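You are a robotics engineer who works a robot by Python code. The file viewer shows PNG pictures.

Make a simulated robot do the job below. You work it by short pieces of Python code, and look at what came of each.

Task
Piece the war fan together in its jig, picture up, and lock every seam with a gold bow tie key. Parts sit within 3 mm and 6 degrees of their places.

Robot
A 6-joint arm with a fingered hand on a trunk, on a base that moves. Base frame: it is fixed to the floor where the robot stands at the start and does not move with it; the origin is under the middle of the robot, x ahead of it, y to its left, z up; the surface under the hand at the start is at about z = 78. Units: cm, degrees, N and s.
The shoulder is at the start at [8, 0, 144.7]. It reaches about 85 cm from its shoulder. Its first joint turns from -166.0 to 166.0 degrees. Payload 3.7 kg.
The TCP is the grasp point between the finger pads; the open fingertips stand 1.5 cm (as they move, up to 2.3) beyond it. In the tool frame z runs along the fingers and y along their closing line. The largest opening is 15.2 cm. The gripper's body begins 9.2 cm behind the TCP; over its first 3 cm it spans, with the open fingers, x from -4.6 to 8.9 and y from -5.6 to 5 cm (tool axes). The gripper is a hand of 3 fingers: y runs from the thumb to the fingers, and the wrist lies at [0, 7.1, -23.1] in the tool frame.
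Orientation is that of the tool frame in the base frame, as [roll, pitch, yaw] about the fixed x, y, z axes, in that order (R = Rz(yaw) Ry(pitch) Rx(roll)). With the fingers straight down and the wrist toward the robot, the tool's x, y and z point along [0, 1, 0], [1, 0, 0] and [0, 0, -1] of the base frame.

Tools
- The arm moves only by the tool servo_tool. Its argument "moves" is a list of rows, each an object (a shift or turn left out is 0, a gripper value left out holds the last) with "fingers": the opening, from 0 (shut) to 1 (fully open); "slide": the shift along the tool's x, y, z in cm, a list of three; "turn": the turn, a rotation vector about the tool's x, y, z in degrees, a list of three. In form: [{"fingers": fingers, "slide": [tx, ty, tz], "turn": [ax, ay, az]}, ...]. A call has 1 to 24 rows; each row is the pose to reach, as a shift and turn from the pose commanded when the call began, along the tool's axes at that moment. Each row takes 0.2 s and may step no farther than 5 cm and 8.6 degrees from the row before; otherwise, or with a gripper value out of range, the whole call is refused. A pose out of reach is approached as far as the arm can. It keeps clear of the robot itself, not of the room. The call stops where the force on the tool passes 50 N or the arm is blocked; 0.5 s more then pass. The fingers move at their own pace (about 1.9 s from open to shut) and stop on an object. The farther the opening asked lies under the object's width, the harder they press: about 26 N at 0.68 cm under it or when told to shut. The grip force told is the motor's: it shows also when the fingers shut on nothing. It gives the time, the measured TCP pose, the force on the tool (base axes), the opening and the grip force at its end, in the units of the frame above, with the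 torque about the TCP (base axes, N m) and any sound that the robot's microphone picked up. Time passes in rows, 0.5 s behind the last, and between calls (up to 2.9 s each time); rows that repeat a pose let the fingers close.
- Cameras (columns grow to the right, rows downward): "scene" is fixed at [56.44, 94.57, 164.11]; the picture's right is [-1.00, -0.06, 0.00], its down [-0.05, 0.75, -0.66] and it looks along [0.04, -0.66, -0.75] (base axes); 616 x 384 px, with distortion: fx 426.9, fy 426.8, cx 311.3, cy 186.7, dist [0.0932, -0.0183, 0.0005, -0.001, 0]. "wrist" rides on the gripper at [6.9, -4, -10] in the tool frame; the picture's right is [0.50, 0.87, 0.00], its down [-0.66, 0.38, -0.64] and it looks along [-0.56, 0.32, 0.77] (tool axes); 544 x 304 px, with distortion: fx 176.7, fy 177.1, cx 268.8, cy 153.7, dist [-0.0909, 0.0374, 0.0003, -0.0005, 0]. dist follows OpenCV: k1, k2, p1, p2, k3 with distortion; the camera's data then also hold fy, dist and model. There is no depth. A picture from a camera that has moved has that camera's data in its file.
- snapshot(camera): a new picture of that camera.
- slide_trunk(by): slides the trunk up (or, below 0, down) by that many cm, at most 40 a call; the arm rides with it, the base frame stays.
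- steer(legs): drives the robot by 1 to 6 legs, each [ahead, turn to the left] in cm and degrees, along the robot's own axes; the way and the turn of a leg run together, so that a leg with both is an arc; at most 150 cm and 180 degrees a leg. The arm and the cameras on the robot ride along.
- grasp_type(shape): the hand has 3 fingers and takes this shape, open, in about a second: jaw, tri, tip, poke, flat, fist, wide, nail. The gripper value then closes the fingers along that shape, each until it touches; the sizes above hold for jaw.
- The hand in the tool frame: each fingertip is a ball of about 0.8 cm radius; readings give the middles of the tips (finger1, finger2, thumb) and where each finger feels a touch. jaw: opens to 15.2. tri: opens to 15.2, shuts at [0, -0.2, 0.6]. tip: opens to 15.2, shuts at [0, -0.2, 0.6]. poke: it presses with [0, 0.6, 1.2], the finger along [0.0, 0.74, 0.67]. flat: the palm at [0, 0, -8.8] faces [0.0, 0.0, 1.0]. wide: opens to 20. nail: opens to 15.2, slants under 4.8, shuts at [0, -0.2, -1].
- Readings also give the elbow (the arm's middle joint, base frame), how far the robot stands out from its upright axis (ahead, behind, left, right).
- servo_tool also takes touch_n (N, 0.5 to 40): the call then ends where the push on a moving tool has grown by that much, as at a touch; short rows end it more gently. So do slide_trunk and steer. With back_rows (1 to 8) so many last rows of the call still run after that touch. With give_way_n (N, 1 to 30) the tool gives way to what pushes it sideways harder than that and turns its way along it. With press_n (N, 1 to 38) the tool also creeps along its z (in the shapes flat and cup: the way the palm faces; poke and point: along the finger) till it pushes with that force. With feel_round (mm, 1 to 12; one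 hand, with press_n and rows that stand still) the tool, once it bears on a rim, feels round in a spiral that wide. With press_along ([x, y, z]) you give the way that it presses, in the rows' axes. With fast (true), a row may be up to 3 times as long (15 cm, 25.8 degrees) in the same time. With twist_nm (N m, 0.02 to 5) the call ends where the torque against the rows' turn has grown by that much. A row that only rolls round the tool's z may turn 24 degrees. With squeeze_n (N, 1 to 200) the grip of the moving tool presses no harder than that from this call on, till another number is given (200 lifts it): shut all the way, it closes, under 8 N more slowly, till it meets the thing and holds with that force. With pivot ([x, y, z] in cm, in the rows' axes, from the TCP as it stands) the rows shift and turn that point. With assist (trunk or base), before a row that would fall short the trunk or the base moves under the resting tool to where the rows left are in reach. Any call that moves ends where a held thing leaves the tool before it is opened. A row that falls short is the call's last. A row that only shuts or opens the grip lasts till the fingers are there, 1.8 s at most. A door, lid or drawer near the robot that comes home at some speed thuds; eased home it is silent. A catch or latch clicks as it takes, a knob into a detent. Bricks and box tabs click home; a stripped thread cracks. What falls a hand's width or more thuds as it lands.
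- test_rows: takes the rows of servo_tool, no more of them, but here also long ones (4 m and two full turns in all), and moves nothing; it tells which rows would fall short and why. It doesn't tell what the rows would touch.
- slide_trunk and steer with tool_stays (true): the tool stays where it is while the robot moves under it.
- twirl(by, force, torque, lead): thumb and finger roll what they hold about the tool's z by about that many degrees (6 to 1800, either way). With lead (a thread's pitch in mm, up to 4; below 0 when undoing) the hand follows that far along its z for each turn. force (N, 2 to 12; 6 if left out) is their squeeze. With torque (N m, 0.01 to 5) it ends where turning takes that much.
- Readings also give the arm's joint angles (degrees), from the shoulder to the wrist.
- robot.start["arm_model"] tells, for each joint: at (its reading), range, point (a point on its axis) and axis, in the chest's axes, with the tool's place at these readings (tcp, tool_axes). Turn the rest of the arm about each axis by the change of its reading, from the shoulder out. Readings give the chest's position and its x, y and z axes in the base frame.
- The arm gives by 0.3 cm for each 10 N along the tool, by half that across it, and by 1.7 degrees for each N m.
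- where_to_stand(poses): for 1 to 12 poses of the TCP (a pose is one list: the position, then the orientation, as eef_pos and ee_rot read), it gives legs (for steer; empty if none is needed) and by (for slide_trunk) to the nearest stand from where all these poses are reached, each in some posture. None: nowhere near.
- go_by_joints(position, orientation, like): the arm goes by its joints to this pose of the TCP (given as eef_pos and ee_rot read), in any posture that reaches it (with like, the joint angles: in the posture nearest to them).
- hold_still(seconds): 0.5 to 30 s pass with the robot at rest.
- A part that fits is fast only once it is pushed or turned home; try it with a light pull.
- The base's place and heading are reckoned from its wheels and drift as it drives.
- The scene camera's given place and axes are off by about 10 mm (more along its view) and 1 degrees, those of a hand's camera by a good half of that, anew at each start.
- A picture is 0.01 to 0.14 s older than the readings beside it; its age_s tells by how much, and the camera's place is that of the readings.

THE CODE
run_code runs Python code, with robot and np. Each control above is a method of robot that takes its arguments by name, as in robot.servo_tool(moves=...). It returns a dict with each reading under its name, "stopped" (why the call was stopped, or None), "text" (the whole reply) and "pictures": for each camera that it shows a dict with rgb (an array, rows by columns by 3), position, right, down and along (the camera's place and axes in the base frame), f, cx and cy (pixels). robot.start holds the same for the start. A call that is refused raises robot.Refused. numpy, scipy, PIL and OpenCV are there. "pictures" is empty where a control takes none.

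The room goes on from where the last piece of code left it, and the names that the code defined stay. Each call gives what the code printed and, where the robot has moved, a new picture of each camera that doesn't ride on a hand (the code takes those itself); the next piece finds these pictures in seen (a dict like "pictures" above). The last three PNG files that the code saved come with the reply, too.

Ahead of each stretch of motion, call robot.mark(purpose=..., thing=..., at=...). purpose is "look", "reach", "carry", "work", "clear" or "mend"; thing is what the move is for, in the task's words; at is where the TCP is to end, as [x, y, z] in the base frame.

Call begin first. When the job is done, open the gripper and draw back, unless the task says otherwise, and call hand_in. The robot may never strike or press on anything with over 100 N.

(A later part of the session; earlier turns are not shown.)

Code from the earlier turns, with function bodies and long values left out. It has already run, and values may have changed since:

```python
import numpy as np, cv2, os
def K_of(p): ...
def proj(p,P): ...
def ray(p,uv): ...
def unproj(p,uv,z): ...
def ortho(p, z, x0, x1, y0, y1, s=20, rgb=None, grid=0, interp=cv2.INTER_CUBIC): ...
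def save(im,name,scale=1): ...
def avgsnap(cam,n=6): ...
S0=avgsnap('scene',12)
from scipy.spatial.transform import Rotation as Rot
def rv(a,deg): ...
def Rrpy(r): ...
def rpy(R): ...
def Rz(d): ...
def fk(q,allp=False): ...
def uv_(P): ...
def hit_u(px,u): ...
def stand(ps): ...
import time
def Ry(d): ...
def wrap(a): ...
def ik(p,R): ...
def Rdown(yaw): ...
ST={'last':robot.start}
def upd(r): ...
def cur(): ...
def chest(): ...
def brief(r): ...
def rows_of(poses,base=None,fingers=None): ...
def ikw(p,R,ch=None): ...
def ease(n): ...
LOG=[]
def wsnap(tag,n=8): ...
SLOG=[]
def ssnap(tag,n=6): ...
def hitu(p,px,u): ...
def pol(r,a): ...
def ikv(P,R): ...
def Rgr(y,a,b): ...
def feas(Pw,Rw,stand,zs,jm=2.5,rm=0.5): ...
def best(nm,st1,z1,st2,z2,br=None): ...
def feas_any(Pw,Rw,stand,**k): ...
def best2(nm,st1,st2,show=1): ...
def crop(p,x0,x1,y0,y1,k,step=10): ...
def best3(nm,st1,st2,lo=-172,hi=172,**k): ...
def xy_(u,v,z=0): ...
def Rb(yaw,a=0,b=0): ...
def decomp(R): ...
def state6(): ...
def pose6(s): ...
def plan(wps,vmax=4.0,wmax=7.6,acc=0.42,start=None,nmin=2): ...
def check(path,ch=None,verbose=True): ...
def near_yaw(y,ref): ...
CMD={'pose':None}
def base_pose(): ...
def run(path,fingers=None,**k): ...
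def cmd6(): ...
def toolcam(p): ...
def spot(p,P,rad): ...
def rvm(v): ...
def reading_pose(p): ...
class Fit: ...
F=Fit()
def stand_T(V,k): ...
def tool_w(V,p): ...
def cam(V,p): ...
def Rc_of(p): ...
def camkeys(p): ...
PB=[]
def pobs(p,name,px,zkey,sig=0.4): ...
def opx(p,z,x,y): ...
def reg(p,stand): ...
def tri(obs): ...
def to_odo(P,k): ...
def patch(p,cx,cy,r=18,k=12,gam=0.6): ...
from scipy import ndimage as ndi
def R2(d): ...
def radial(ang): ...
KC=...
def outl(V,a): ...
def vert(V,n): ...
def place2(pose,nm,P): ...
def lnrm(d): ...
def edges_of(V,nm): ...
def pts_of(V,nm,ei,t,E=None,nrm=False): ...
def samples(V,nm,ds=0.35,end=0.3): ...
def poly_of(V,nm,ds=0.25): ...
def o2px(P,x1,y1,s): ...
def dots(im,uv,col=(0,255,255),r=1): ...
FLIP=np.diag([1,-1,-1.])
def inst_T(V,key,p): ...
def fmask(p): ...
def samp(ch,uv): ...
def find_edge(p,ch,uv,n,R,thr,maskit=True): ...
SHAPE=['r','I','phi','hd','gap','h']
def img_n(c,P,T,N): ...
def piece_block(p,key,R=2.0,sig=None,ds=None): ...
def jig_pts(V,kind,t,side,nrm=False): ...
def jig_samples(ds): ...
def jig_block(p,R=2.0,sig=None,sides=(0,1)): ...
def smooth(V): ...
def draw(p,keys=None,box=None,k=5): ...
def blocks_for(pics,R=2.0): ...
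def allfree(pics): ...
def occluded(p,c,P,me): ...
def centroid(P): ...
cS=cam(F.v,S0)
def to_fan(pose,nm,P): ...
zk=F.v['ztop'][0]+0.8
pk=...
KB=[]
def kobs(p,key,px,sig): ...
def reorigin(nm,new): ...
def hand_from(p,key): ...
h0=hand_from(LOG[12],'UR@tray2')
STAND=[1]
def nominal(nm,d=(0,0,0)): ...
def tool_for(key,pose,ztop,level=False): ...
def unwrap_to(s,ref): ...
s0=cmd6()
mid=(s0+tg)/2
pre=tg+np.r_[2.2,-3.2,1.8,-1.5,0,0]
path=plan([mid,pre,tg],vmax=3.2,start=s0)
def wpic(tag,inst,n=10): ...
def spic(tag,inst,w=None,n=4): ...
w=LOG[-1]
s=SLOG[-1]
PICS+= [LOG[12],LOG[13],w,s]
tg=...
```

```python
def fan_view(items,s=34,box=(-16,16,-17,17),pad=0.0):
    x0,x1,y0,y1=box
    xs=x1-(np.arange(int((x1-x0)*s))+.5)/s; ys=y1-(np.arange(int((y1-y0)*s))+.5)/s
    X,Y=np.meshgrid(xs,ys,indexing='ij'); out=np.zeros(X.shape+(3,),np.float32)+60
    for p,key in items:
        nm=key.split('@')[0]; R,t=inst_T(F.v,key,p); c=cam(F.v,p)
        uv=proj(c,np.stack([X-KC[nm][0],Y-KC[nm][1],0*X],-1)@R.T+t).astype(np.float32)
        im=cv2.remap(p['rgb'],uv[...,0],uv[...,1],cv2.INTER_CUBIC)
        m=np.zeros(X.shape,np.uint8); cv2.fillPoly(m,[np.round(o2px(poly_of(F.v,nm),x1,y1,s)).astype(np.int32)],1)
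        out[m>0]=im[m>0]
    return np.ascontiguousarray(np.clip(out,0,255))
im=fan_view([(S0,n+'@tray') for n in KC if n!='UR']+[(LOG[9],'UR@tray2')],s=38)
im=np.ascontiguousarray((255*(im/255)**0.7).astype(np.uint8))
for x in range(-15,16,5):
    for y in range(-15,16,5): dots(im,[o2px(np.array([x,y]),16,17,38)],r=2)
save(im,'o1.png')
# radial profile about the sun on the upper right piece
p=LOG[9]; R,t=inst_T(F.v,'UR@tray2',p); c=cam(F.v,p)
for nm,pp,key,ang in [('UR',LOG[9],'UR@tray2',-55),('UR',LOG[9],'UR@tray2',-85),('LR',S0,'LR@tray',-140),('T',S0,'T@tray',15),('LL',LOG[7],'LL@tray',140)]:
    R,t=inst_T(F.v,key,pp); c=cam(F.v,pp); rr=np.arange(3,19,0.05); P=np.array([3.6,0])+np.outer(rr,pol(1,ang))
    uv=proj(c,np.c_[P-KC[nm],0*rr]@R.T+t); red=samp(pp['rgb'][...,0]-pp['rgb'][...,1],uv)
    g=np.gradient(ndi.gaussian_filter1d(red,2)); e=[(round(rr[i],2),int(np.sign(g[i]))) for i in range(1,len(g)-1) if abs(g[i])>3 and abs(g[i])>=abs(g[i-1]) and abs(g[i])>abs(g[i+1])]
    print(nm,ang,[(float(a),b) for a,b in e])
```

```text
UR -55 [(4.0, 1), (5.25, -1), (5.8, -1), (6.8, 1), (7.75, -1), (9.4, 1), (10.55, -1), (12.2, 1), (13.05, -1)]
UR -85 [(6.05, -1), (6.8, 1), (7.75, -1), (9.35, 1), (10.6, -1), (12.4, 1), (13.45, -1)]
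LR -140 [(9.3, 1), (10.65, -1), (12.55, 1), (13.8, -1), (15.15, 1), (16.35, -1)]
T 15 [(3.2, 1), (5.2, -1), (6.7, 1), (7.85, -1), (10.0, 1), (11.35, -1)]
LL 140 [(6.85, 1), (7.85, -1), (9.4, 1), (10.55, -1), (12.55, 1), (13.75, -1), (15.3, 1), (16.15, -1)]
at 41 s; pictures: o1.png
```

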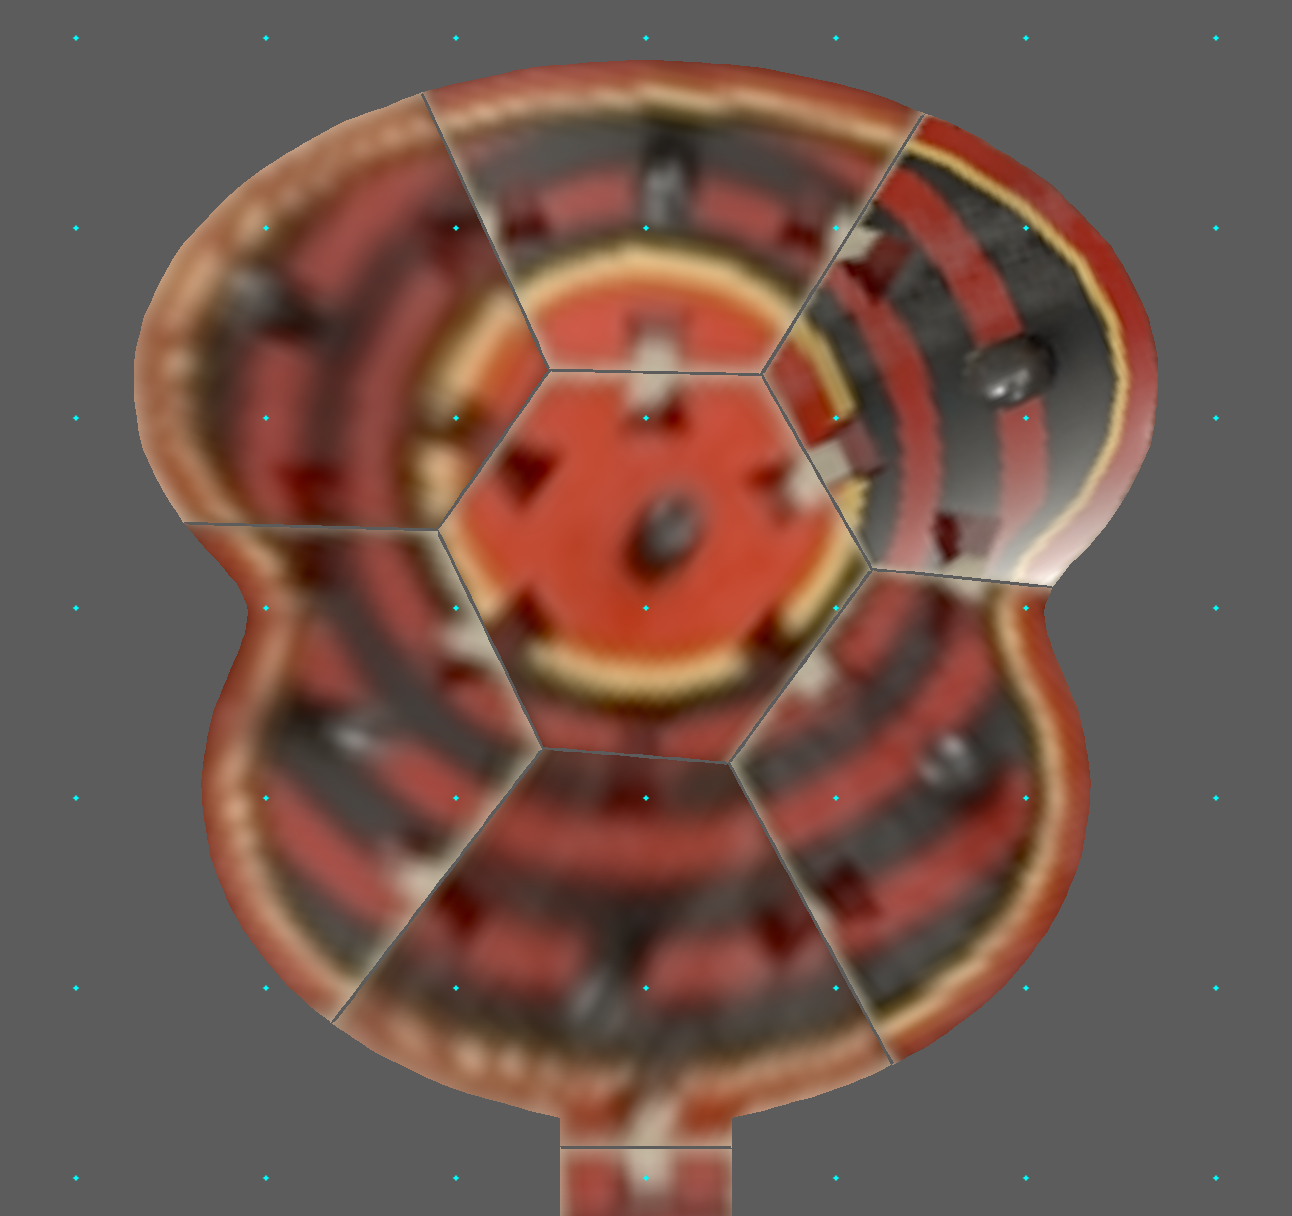

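```python
F.add('sun',[3.6,0,1.0],[.3,.05,.02]); F.add('rad',[5.2,5.9,6.8,7.8,9.35,10.6,12.55,13.75,15.2,16.3],0.3); F.add('dg',0.85,0.2)
CIRC=[(1,1),(1,-1)]+[(0,1),(0,-1)]*4   # channel, sign going outward
PAT=['sun','rad','dg']
def seam_list(V):
    I=V['I'].reshape(6,2); O=outl(V,V['phi']); w,xs,xe=V['hd']; S={}
    for k in range(6): S['c%d'%k]=(I[(k-1)%6],I[k]); S['r%d'%k]=(I[k],O[k])
    S['h']=(np.array([xs,-w]),np.array([xs,w])); return S
def pat_pts(V,k,a):
    P=np.zeros((len(a),2)); m=k>=0; ar=np.radians(a[m]); r=V['rad'][k[m]]
    P[m]=np.c_[V['sun'][0]+r*np.cos(ar)*V['sun'][2],V['sun'][1]+r*np.sin(ar)]
    m=~m
    if m.any(): P[m]=outl(V,a[m])+lnrm(outl(V,a[m]+2)-outl(V,a[m]-2))*V['dg'][0]
    return P
_PS={}
def pat_samples(nm,ds):
    if (nm,ds) in _PS: return _PS[nm,ds]
    V=F.v; k=[];a=[]
    for j,r in enumerate(V['rad']): aa=np.arange(0,360,np.degrees(ds/r)); k+=[j]*len(aa); a+=list(aa)
    aa=np.arange(-165,165,ds*4); aa=aa[np.abs(np.abs(aa)-90)>7]; k+=[-1]*len(aa); a+=list(aa)
    k=np.array(k);a=np.array(a); P=pat_pts(V,k,a); pl=poly_of(V,nm).astype(np.float32); full=outl(V,np.arange(0,360,2.)).astype(np.float32)
    ok=np.array([cv2.pointPolygonTest(pl,(float(x),float(y)),True)>0.3 and (kk<0 or cv2.pointPolygonTest(full,(float(x),float(y)),True)>1.4) for (x,y),kk in zip(P,k)])
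    for A,B in seam_list(V).values():
        d=(B-A)/np.linalg.norm(B-A); Q=P-(A+B)/2; ok&=~((np.abs(Q@d)<1.35)&(np.abs(Q@lnrm(d))<2.1))
    _PS[nm,ds]=(k[ok],a[ok]); return _PS[nm,ds]
def find_ridge(p,ch,uv,n,R):
    s=np.arange(-R-3.5,R+3.51,0.25); tg=np.stack([-n[:,1],n[:,0]],-1)
    pr=sum(samp(ch,uv[:,None]+s[None,:,None]*n[:,None]+k*tg[:,None]) for k in (-.8,0,.8))/3
    sm=ndi.gaussian_filter1d(pr,3,axis=1); i=np.where(np.abs(s)[None]<=R,sm,-1e9).argmax(1); ar=np.arange(len(uv))
    win=np.abs(s[None]-s[i][:,None])<=3; lo=np.maximum(np.where(win&(s[None]<s[i][:,None]),pr,1e9).min(1),np.where(win&(s[None]>s[i][:,None]),pr,1e9).min(1)); hi=pr[ar,i]
    wg=np.clip(pr-(lo+0.3*(hi-lo))[:,None],0,None)*win; off=(wg*s).sum(1)/np.maximum(wg.sum(1),1e-9)
    ok=(hi-lo>25)&(np.abs(s[i])<R-.1); q=uv+off[:,None]*n; H,W=ch.shape; ok&=(q[:,0]>4)&(q[:,0]<W-5)&(q[:,1]>4)&(q[:,1]<H-5)
    fm=fmask(p).astype(np.float32)
    for d in (-2,0,2): ok&=samp(fm,q+d*n)<0.1
    return off,ok
def pat_block(p,key,R=2.0):
    V=F.v; nm=key.split('@')[0]; c=cam(V,p); Rw,tw=inst_T(V,key,p); sc=p['id'][0]=='s'
    dist=np.linalg.norm(tw-c['position']); k,a=pat_samples(nm,0.6 if dist>30 else 0.35)
    if len(k)==0: return (lambda V:np.zeros(0)),[]
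    P2=pat_pts(V,k,a); T2=pat_pts(V,k,a+1)-pat_pts(V,k,a-1); N2=-lnrm(T2); z=np.zeros(len(k))
    P=np.c_[P2-KC[nm],z]@Rw.T+tw; N=np.c_[N2,z]@Rw.T; uv,n=img_n(c,P,np.cross(Rw[:,2],N),N)
    scale=np.abs(np.sum((proj(c,P+N)-uv)*n,1)); off=z.copy(); ok=np.zeros(len(k),bool); sg=z.copy()
    for j,(chn,sn) in enumerate(CIRC):
        m=k==j
        if not m.any(): continue
        o,g,ci,co=find_edge(p,p['rgb'][...,chn],uv[m],n[m]*sn,R,7); off[m]=o*sn; sg[m]=sn
        if chn==0: g&=(co[:,0]-co[:,1]>25)&(ci[:,0]-ci[:,1]<0.6*(co[:,0]-co[:,1]))&(co[:,1]<110)
        else: g&=(co[:,1]>0.55*co[:,0])&(co[:,2]<0.7*co[:,0])
        ok[m]=g&(scale[m]>(4.5 if chn else 3.0))
    m=k<0
    if m.any(): off[m],g=find_ridge(p,p['rgb'][...,1],uv[m],n[m],R); ok[m]=g&(scale[m]>3.2)
    kb=tw+Rw[:,2]*0.4; ok&=np.linalg.norm(uv-proj(c,kb),axis=1)>1.25*c['f']/np.linalg.norm(kb-c['position'])+1.5
    ok&=~occluded(p,c,P,key)
    for mk in p.get('hide',[]): ok&=np.linalg.norm(uv-mk[:2],axis=1)>mk[2]
    k,a,n,sg,m=k[ok],a[ok],n[ok],sg[ok],(uv+off[:,None]*n)[ok]; sig=0.4 if sc else 0.6; bk='bs' if sc else 'bw'
    def fn(V):
        if len(k)==0: return np.zeros(0)
        Rw,tw=inst_T(V,key,p); P=np.c_[pat_pts(V,k,a)-KC[nm],0*a]@Rw.T+tw
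        return (np.sum((proj(cam(V,p),P)-m)*n,1)+sg*V[bk][0])/sig
    me=p.setdefault('meas',{}); me[key]=(np.vstack([me[key][0],m]) if key in me else m,uv)
    ks=camkeys(p)+['r']+PAT+[key,bk,'ztop','zj','h']
    if sc and 'wpic' in p: ks+=camkeys(p['wpic'])
    return fn,ks
_pb=piece_block
def piece_block(p,key,R=2.0,sig=None,ds=None):
    V=F.v; nm,st=key.split('@'); c=cam(V,p); Rw,tw=inst_T(V,key,p); sc=p['id'][0]=='s'
    dist=np.linalg.norm(tw-c['position']); ds=ds or max(0.25,1.6*dist/c['f'])
    ei,t,pk=samples(V,nm,ds,max(0.3,1.2*dist/c['f'])); P2,N2=pts_of(V,nm,ei,t,nrm=True)
    P=np.c_[P2-KC[nm],np.zeros(len(t))]@Rw.T+tw; N=np.c_[N2,np.zeros(len(t))]@Rw.T; T=np.cross(Rw[:,2],N)
    facing=np.sum((c['position']-P)*N,1)>0
    E=edges_of(V,nm); outer=np.array([e[0]=='arc' or e[3] is None for e in E])[ei]
    lev=facing.astype(float)
    if st.startswith('jig'): lev[outer]=0
    Pz=P-np.outer(lev*V['h'][0],Rw[:,2]); uv,n=img_n(c,Pz,T,N)
    off,ok,ci,co=find_edge(p,p['rgb'][...,1],uv,n,R,9)
    ok&=~(pk&~facing)
    ok&=(co[:,1]>0.68*co[:,0])&(co[:,1]>62)&(co[:,2]>0.3*co[:,0])&(ci[:,1]<0.62*co[:,1])&~occluded(p,c,Pz,key)
    if not st.startswith('tray'):
        ok&=co[:,2]<0.72*co[:,0] if 'jig' in p['inst'] or sc else True     # only against bare wood, not against the wall and its shadow
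        if st.startswith('jig'): ok&=~outer
    ei,t,lev,n,m=ei[ok],t[ok],lev[ok],n[ok],(uv+off[:,None]*n)[ok]
    sig=sig or (0.35 if sc else 0.6); bk='bs' if sc else 'bw'
    def fn(V):
        if len(t)==0: return np.zeros(0)
        Rw,tw=inst_T(V,key,p); P=np.c_[pts_of(V,nm,ei,t)-KC[nm],-lev*V['h'][0]]@Rw.T+tw
        return (np.sum((proj(cam(V,p),P)-m)*n,1)+V[bk][0])/sig
    p.setdefault('meas',{})[key]=(m,uv)
    ks=camkeys(p)+SHAPE+[key,bk,'ztop','zj']
    if sc and 'wpic' in p: ks+=camkeys(p['wpic'])
    return fn,ks
def blocks_for(pics,R=2.0):
    B=[]
    for p in pics:
        Rr=R if p['id'][0]=='w' else min(R,1.6)
        for key in p.get('inst',[]):
            if key=='jig': B.append(jig_block(p,Rr))
            elif key[0]=='K': B.append(key_block(p,key,Rr))
            else:
                B.append(piece_block(p,key,Rr))
                if key[0]!='H': B.append(pat_block(p,key,Rr))
    return B
def gfit(pics=None,Rs=(2.5,2),extra=[]):
    pics=pics or PICS
    for R in Rs: F.solve(blocks_for(pics,R)+PB+XB+[(smooth,['r'])],allfree(pics)+['w4']+PAT+extra,iters=3,verbose=True)
XB=[]
t0=time.time(); gfit(); print(time.time()-t0)
F.show('wc','sc','st1','ztab','ztop','h','gap','clr','tw','hd','jig','zj','hw','I','phi','bs','bw',*PAT,'UR@hand','UR@hand2',w['id'])
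save(draw(w,box=(150,440,70,260),k=6),'d1.png'); save(draw(LOG[9],box=(170,470,60,240),k=5),'d2.png')
```

```text
it 2 rms 0.46 n 4999
it 2 rms 0.45 n 4976
22.18458843231201
wc [ 0.36 -0.22 -0.64  0.41 -0.4  -0.04] +- [0.05 0.06 0.05 0.04 0.08 0.09]
sc [ 0.51  0.25  0.07 -0.04 -0.19  1.16] +- [0.25 0.21 0.19 0.05 0.1  0.1 ]
st1 [ 0.34 -0.18 -0.12] +- [0.11 0.13 0.09]
ztab [78.01] +- [0.04]
ztop [79.62] +- [0.03]
h [1.04] +- [0.01]
gap [0.09] +- [0.02]
clr [0.14] +- [0.02]
tw [1.05] +- [0.01]
hd [  2.25 -14.23 -25.6 ] +- [0.01 0.08 0.08]
jig [64.01 51.62 15.41] +- [0.16 0.13 0.14]
zj [79.33] +- [0.34]
hw [0.96] +- [0.33]
I [ 6.23  2.53  2.03  5.49 -3.71  2.7  -4.1  -2.19  1.   -5.94  6.12 -3.04] +- [0.06 0.02 0.06 0.02 0.06 0.02 0.06 0.02 0.06 0.03 0.06 0.02]
phi [ 23.51  79.74 142.98 208.29 272.75 330.42] +- [0.18 0.28 0.18 0.21 0.33 0.14]
bs [-0.08] +- [0.02]
bw [-0.1] +- [0.03]
sun [3.59 0.01 1.  ] +- [0.06 0.01 0.  ]
rad [ 5.2   5.77  6.78  7.76  9.38 10.53 12.56 13.7  15.5  16.3 ] +- [0.02 0.02 0.02 0.02 0.03 0.03 0.04 0.04 0.05 0.3 ]
dg [0.92] +- [0.01]
UR@hand [-3.00e-02  8.00e-02 -1.80e-01  1.39e+00  1.22e+00  9.77e+01] +- [0.04 0.04 0.04 0.32 0.31 0.45]
UR@hand2 [-1.000e-02  5.000e-02 -2.400e-01  8.900e-01  4.000e-01  9.779e+01] +- [0.04 0.04 0.04 0.24 0.25 0.32]
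w14 [ 0.03 -0.05  0.02 -0.01 -0.09  0.07] +- [0.08 0.08 0.08 0.1  0.08 0.09]
at 41 s; pictures: d1.png, d2.png
```

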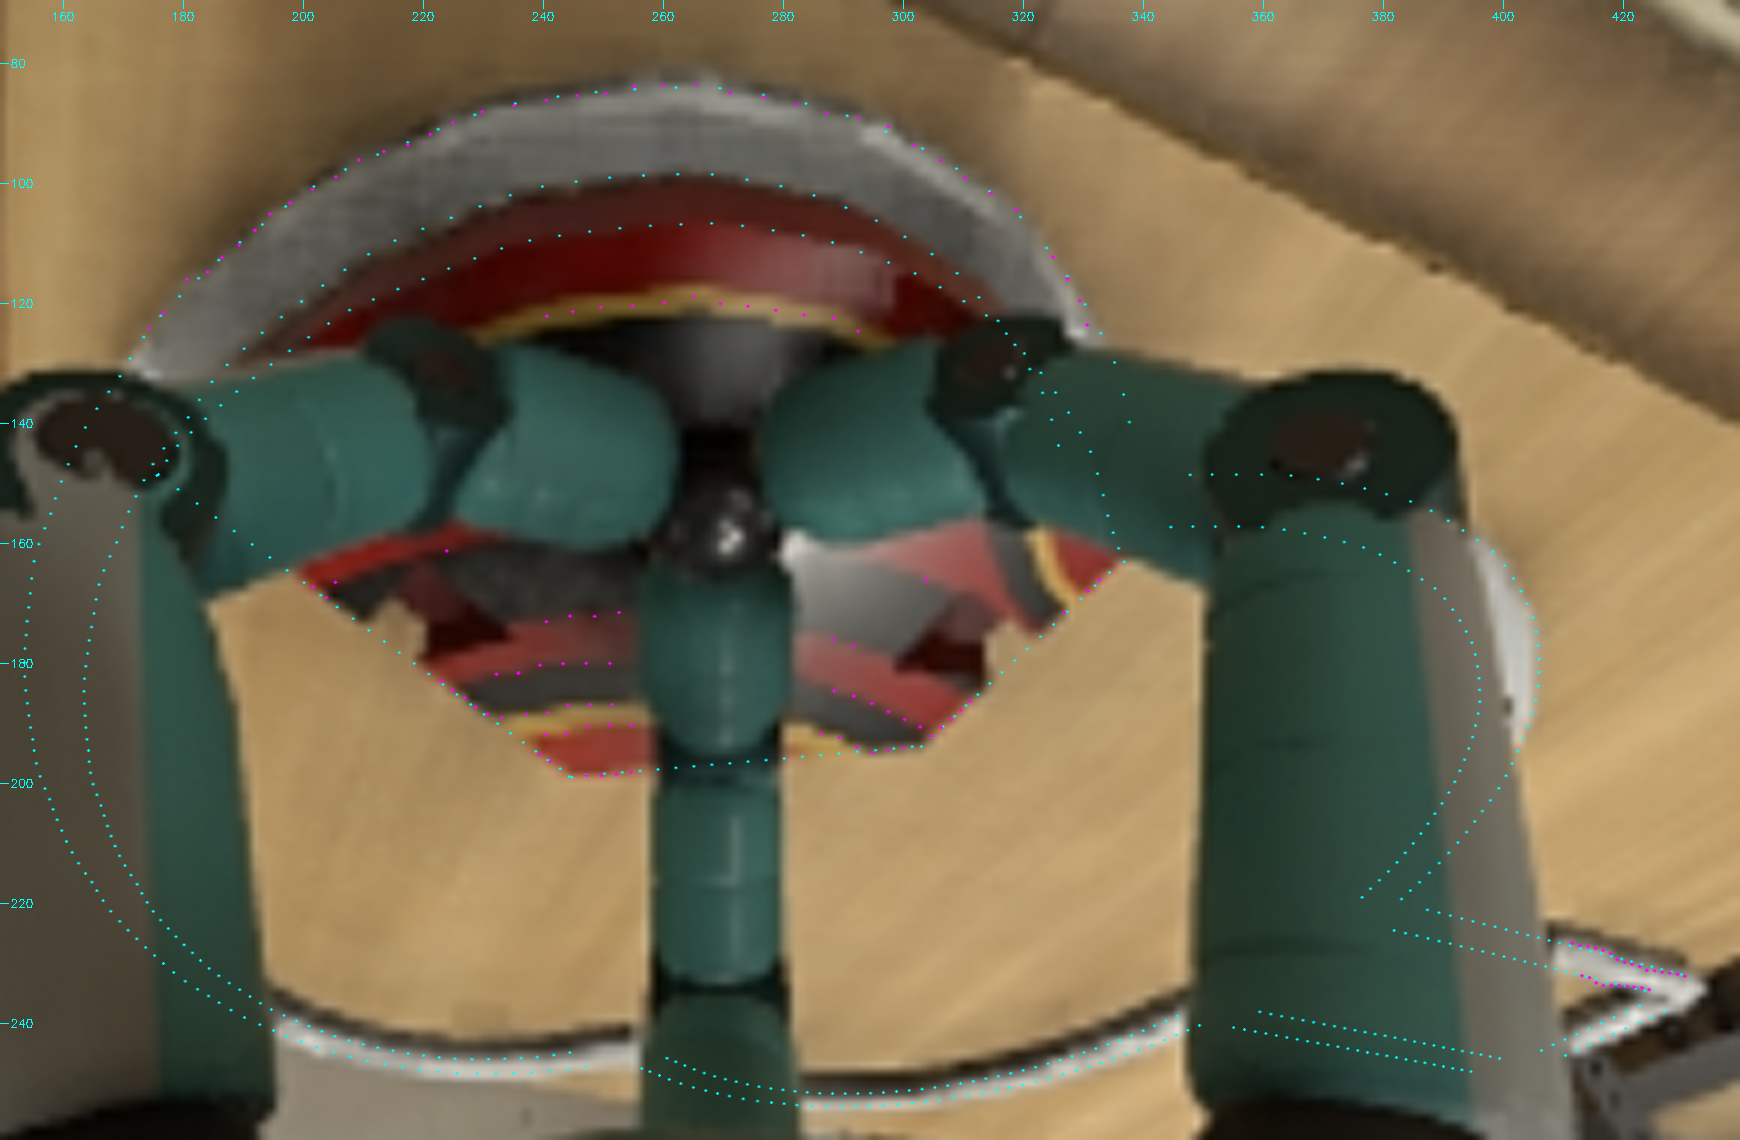

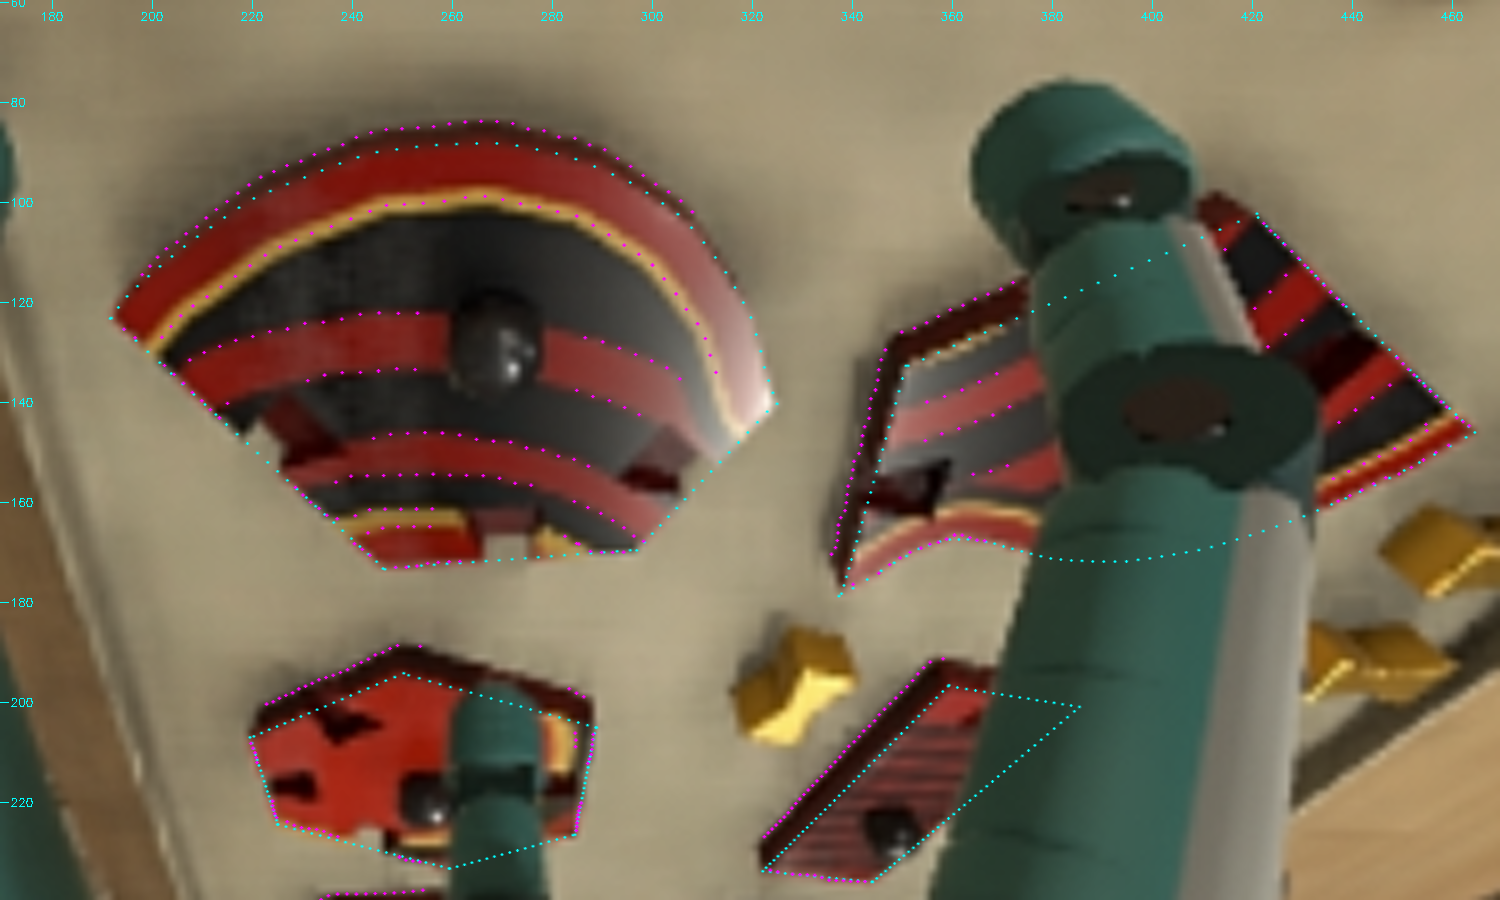

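```python
def commanded():
    t=robot.test_rows(moves=[{'slide':[0,0,0]}]); k=[x for x in t if x.startswith('fingertips')][0]
    tips=np.array(t[k]); p,R=base_pose(); return (tips-np.array(ST['last']['fingertips'])@R.T).mean(0),t['text']
print(commanded(),CMD['pose'][0])
def lean(s,az,deg,piv):
    """tilt the tool so that its top leans away from azimuth az, about the tool point piv"""
    p,R=pose6(s); Tm=rvm(np.r_[lnrm(pol(1,az)),0]*-deg); c=p+R@piv; R2_=Tm@R
    return unwrap_to(np.r_[c-R2_@piv,decomp(R2_)],s[3])
def bias(w):  # true minus read pose of this picture, in the odometry frame
    return F.v[w['id']][:3]
tg=unwrap_to(tool_for('UR@hand2',nominal('UR',(-0.05,0.08,0)),79.7+1.04+0.45),cmd6()[3])
tg=lean(tg,54,2.4,np.array([0,0,-0.8])); tg[:3]-=bias(w); print(tg.round(2)); check([tg])
e=F.v['UR@hand2']; print('piece normal',(pose6(tg)[1]@rvm([e[3],e[4],0])@FLIP)[:,2].round(3))
```

```text
(array([72.55260408, 43.39743952, 81.81666667]), 'every row is in reach\nfingertips at the last pose, as now bent (base frame): [[71.9, 42.0, 82.8], [71.6, 44.6, 82.8], [74.0, 43.7, 82.8]]') [72.46193905 43.89424529 82.01576619]
[ 72.29  44.17  80.93 -82.26   1.66  -1.73]
n 1 reach margin 0.4 j6 min -70.1 j7 -125..-125 (max abs 125) elbow z 104.0 j2max 70 j4 27..27
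piece normal [-0.041 -0.029  0.999]
at 41 s; pictures: scene
```

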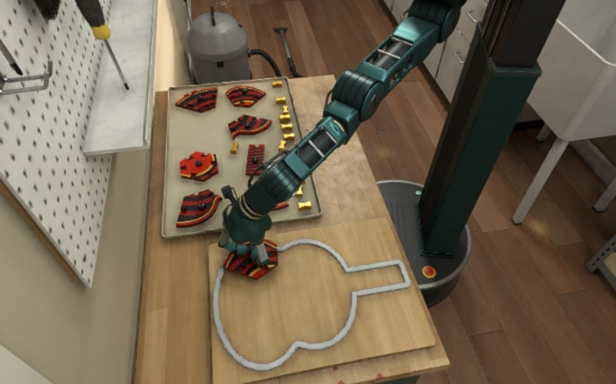

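```python
t_,R_=reading_pose(w); CMD['pose']=(t_,R_); s0=cmd6(); print(s0.round(2))
up=tg.copy(); up[2]=81.8
path=plan([up,tg],vmax=0.4,wmax=1.2,start=s0,acc=0.7); check(path)
r=run(path,touch_n=3)
F.add('UR@hand3',F.v['UR@hand2'],[.05,.05,.05,2,2,2],over=True)
w=wpic('UR low',['UR@hand3','jig']); s=spic('UR low',['UR@hand3'],w)
def lfit(pics,free,Rs=(3,2)):
    for R in Rs: F.solve(blocks_for(pics,R),free+[p['id'] for p in pics if p['id'][0]=='w'],iters=4,verbose=(R==Rs[-1]))
def err_of(key,p=None):
    """pose of an instance against its nominal place, in fan axes: dx,dy (cm), yaw (deg), top height"""
    nm=key.split('@')[0]; R,t=inst_T(F.v,key,p); n=nominal(nm); yaw=np.degrees(np.arctan2(R[1,0]-R[0,1],R[0,0]+R[1,1]))
    return np.r_[(t[:2]-n[:2])@R2(n[2]),wrap(yaw-n[2]),t[2],np.degrees(R[:2,2])].round(2)
lfit([w,s],['UR@hand3']); F.show('UR@hand3',w['id']); print(err_of('UR@hand3',w),reading_pose(w)[0],commanded()[0])
save(draw(w,box=(150,440,70,260),k=6),'d1.png')
```

```text
[ 7.246e+01  4.363e+01  8.195e+01 -8.168e+01  7.000e-02  8.000e-02]
n 6 reach margin 0.2 j6 min -71.6 j7 -125..-125 (max abs 126) elbow z 104.0 j2max 74 j4 22..29
{'stopped': None, 'time': 42.3, 'eef_pos': [72.35, 43.93, 80.96], 'ee_rot': [-178.3, 1.6, -82.0], 'wrist_force': [-0.3, 0.1, -1.5], 'torque': [0.0, 0.0, 0.01], 'gripper_width': 1.45, 'grip_force': 4.6, 'joint angles': [-58.1, 69.9, 0.0, 26.7, -32.2, -69.5, -124.8]}
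it 2 rms 0.63 n 231
UR@hand3 [-3.000e-02  3.000e-02 -2.300e-01  6.300e-01  4.900e-01  9.812e+01] +- [0.02 0.02 0.02 0.19 0.22 0.21]
w15 [-0.02  0.01  0.05 -0.03 -0.1   0.03] +- [0.01 0.01 0.03 0.1  0.07 0.06]
[-5.000e-02  1.000e-02  6.600e-01  8.116e+01 -2.210e+00 -1.400e+00] [72.32977164 44.01173533 80.88109002] [72.38062241 43.97580372 80.86395654]
at 42 s; pictures: scene, d1.png
```

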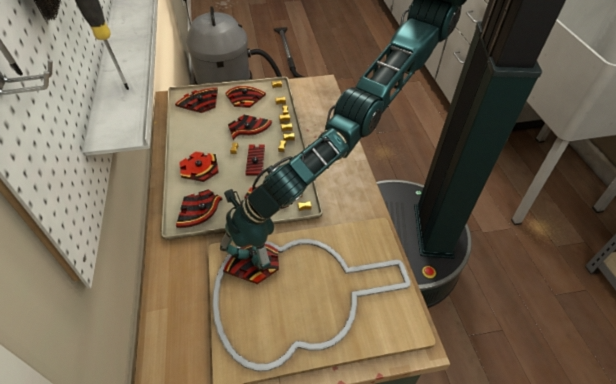

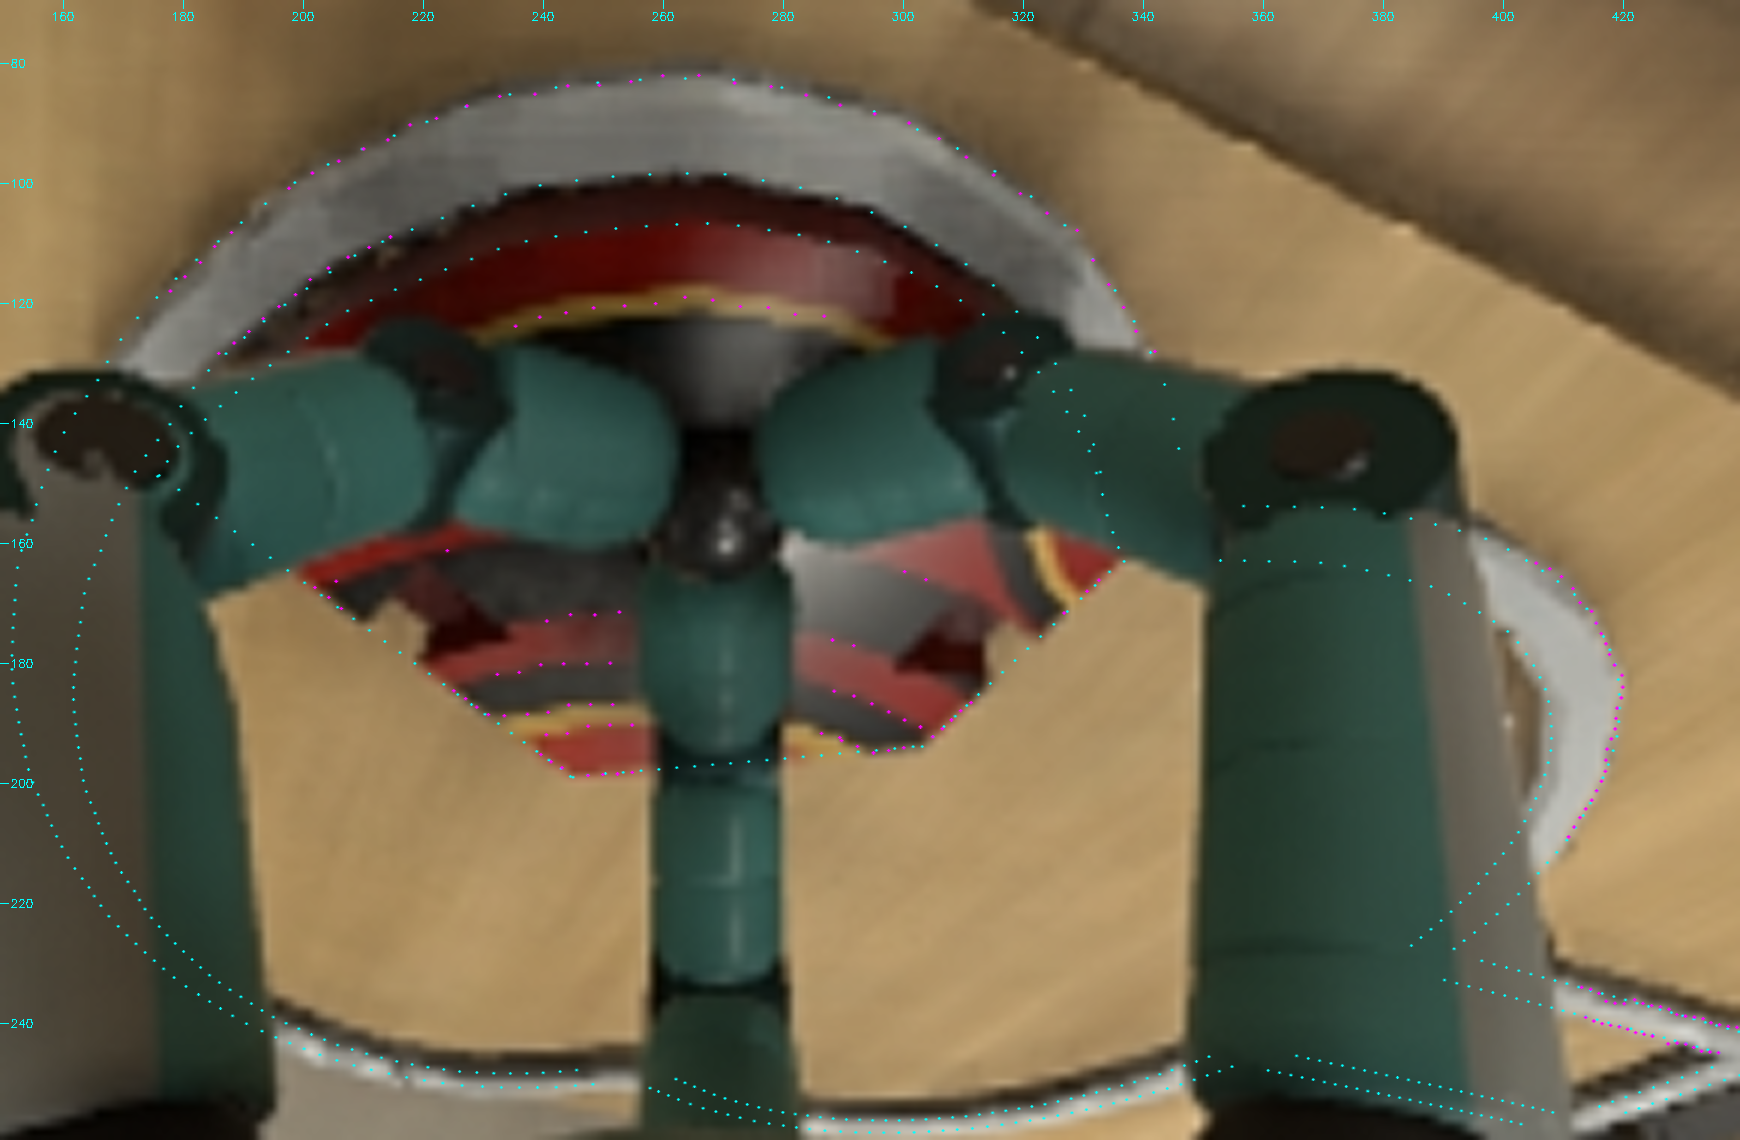

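```python
def sync():
    p,_=commanded(); R=base_pose()[1]; CMD['pose']=(p,R)
def corr(s,key,p,want=(0,0,0),gain=1.0):
    """tool 6-vector shifted so that the held piece goes to its nominal place + want"""
    e=err_of(key,p); d=(np.array(want)-e[:3])*gain; s=s.copy(); s[:2]+=R2(F.v['jig'][2])@d[:2]; s[3]+=d[2]; return s
s0=cmd6(); s1=corr(s0,'UR@hand3',w,(0.03,-0.04,0))
path=np.array([s1+np.r_[0,0,-dz,0,0,0] for dz in np.arange(0.08,1.2,0.1)]); check(path)
r=run(path,touch_n=2.5); print(r['text'])
F.add('UR@jig1',nominal('UR'),[.3,.3,2],over=True)
w=wpic('UR down',['UR@jig1','jig']); s=spic('UR down',['UR@jig1'])
lfit([w,s],['UR@jig1','zj']); F.show('zj',w['id']); print(err_of('UR@jig1',w))
save(draw(w,box=(150,440,70,260),k=6),'d1.png')
```

```text
n 12 reach margin 0.0 j6 min -67.8 j7 -122..-119 (max abs 122) elbow z 105.3 j2max 74 j4 15..22
{'stopped': "stopped in row 5: the force on the tool changed by as much as was asked; the commanded pose now lies on the row's line, as far along as the tool got", 'time': 43.9, 'eef_pos': [72.31, 43.85, 80.56], 'ee_rot': [-178.3, 1.5, -82.5], 'wrist_force': [-0.3, 0.9, 1.2], 'torque': [-0.03, 0.03, 0.0], 'gripper_width': 1.43, 'grip_force': 5.1, 'joint angles': [-58.1, 70.9, 0.0, 23.9, -32.8, -68.3, -123.4]}
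time: 43.9
eef_pos: [72.31, 43.85, 80.56]
ee_rot: [-178.3, 1.5, -82.5]
wrist_force: [-0.3, 0.9, 1.2]
torque: [-0.03, 0.03, 0.0]
gripper_width: 1.43
grip_force: 5.1
shape: nail
fingertips: [[1.31, 0.75, -0.97], [-1.26, 0.75, -1.01], [-0.07, -1.48, -1.03]]
touch: [[1.0, 0.49, -0.63], [-0.74, 0.54, -1.02], [-0.14, -0.9, -1.03]]
joint angles: [-58.1, 70.9, 0.0, 23.9, -32.8, -68.3, -123.4]
elbow: [50.89, 19.62, 104.83]
joints allow a turn about the tool's z of: [0.0, -40.0]
trunk travel left (down, up): [-48.7, 35.3]
robot x, y, heading: [25.64, -9.03, 0.5]
stands out: [54.4, 26.8, 58.5, 30.4]
chest position: [25.49, -8.65, 112.52]
chest axes: [[1.0, 0.0076, 0.0001], [-0.0076, 1.0, -0.0001], [-0.0001, 0.0001, 1.0]]
stopped in row 5: the force on the tool changed by as much as was asked; the commanded pose now lies on the row's line, as far along as the tool got
it 3 rms 0.85 n 249
zj [80.24] +- [0.04]
w16 [-0.04  0.09  0.75 -0.49  0.39  0.28] +- [0.01 0.01 0.05 0.08 0.06 0.06]
[-0.    0.23  0.53 81.28  0.    0.  ]
at 44 s; pictures: scene, d1.png
```

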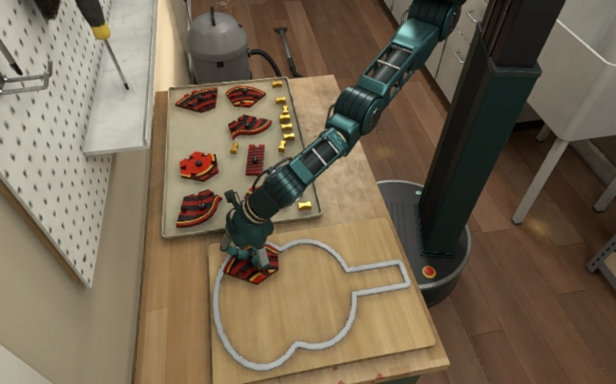

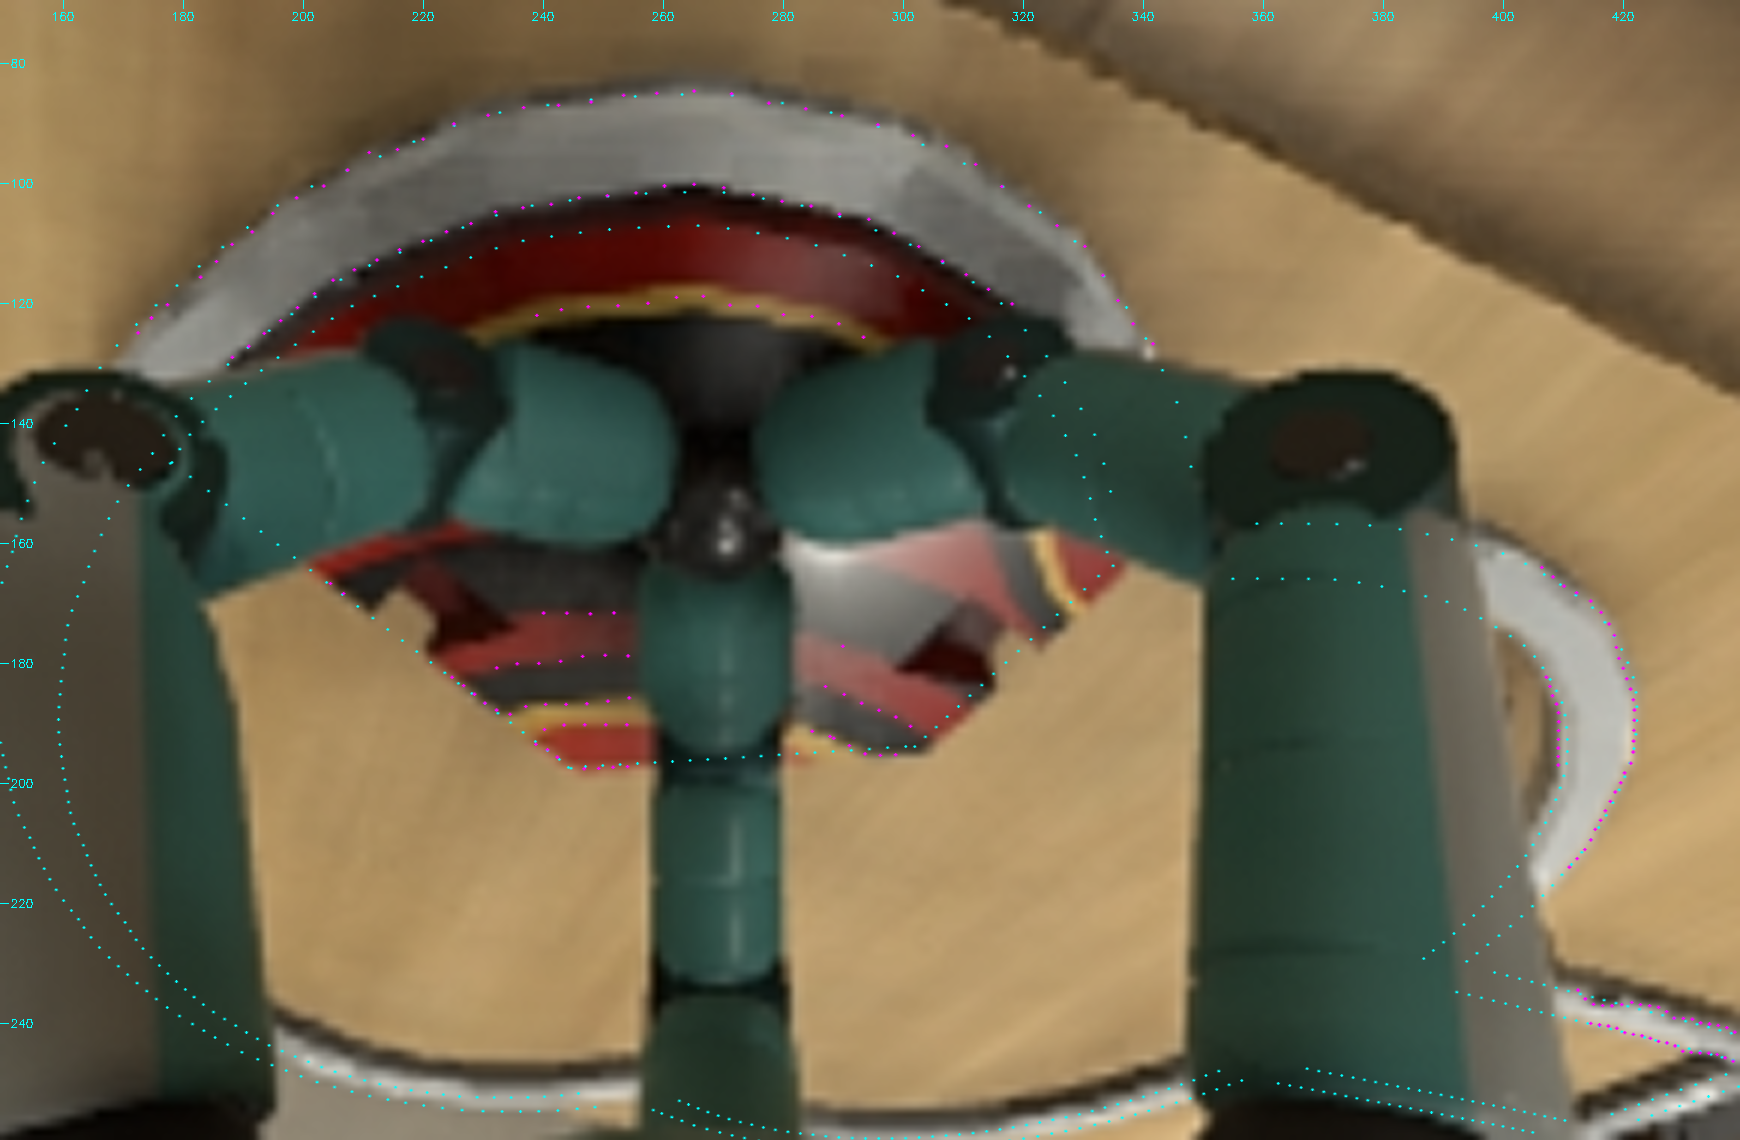

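```python
F.add('zw',80.29,0.5,over=True); F.add('zj',79.7,0.1,over=True)
def jig_pts(V,kind,t,side,nrm=False):
    w,xs,xe=V['hd']; d=V['clr'][0]+side*V['tw'][0]; P=np.zeros((len(t),2)); N=np.zeros((len(t),2))
    m=kind==0; N[m]=-lnrm(outl(V,t[m]+2)-outl(V,t[m]-2)); P[m]=outl(V,t[m])
    for k,sg in ((1,1),(2,-1)):
        m=kind==k; N[m]=(0,sg); P[m]=np.c_[t[m],np.full(m.sum(),sg*w)]
    m=kind==3; N[m]=(-1,0); P[m]=np.c_[np.full(m.sum(),xe),t[m]]
    P=(P+N*np.reshape(d,(-1,1)))@R2(V['jig'][2]).T+V['jig'][:2]; P=np.c_[P,np.full(len(t),V['zw'][0])]
    return (P,np.c_[N@R2(V['jig'][2]).T,np.zeros(len(t))]) if nrm else P
_jb=jig_block
def jig_block(p,R=2.0,**k):
    fn,ks=_jb(p,R,**k); return fn,[x for x in ks if x not in('zj','hw')]+['zw']
PAT=['sun','rad','dg','zw']
F.v[w['id']][:]=0; F.v['UR@jig1'][:]=nominal('UR')
lfit([w,s],['UR@jig1','zj']); F.show('zj',w['id']); print(err_of('UR@jig1',w))
F.add('UR@hand4',F.v['UR@hand3'],[.05,.05,.05,2,2,2],over=True); w['inst']=['UR@hand4','jig']; lfit([w],['UR@hand4']); print(err_of('UR@hand4',w)); w['inst']=['UR@jig1','jig']
lfit([w,s],['UR@jig1','zj'])
save(draw(w,box=(150,440,70,260),k=6),'d1.png'); save(draw(s,['UR@jig1','jig'],box=(200,330,210,310),k=10),'d2.png')
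```

```text
it 1 rms 0.67 n 266
zj [79.83] +- [0.02]
w16 [ 0.03  0.05  0.09  0.01 -0.08  0.16] +- [0.01 0.01 0.02 0.09 0.06 0.05]
[ 1.000e-02 -3.000e-02  4.300e-01  8.087e+01  0.000e+00  0.000e+00]
it 2 rms 0.71 n 170
[-0.00e+00 -4.00e-02  4.70e-01  8.09e+01 -2.80e-01  2.20e-01]
it 1 rms 0.67 n 266
at 44 s; pictures: d1.png, d2.png
```

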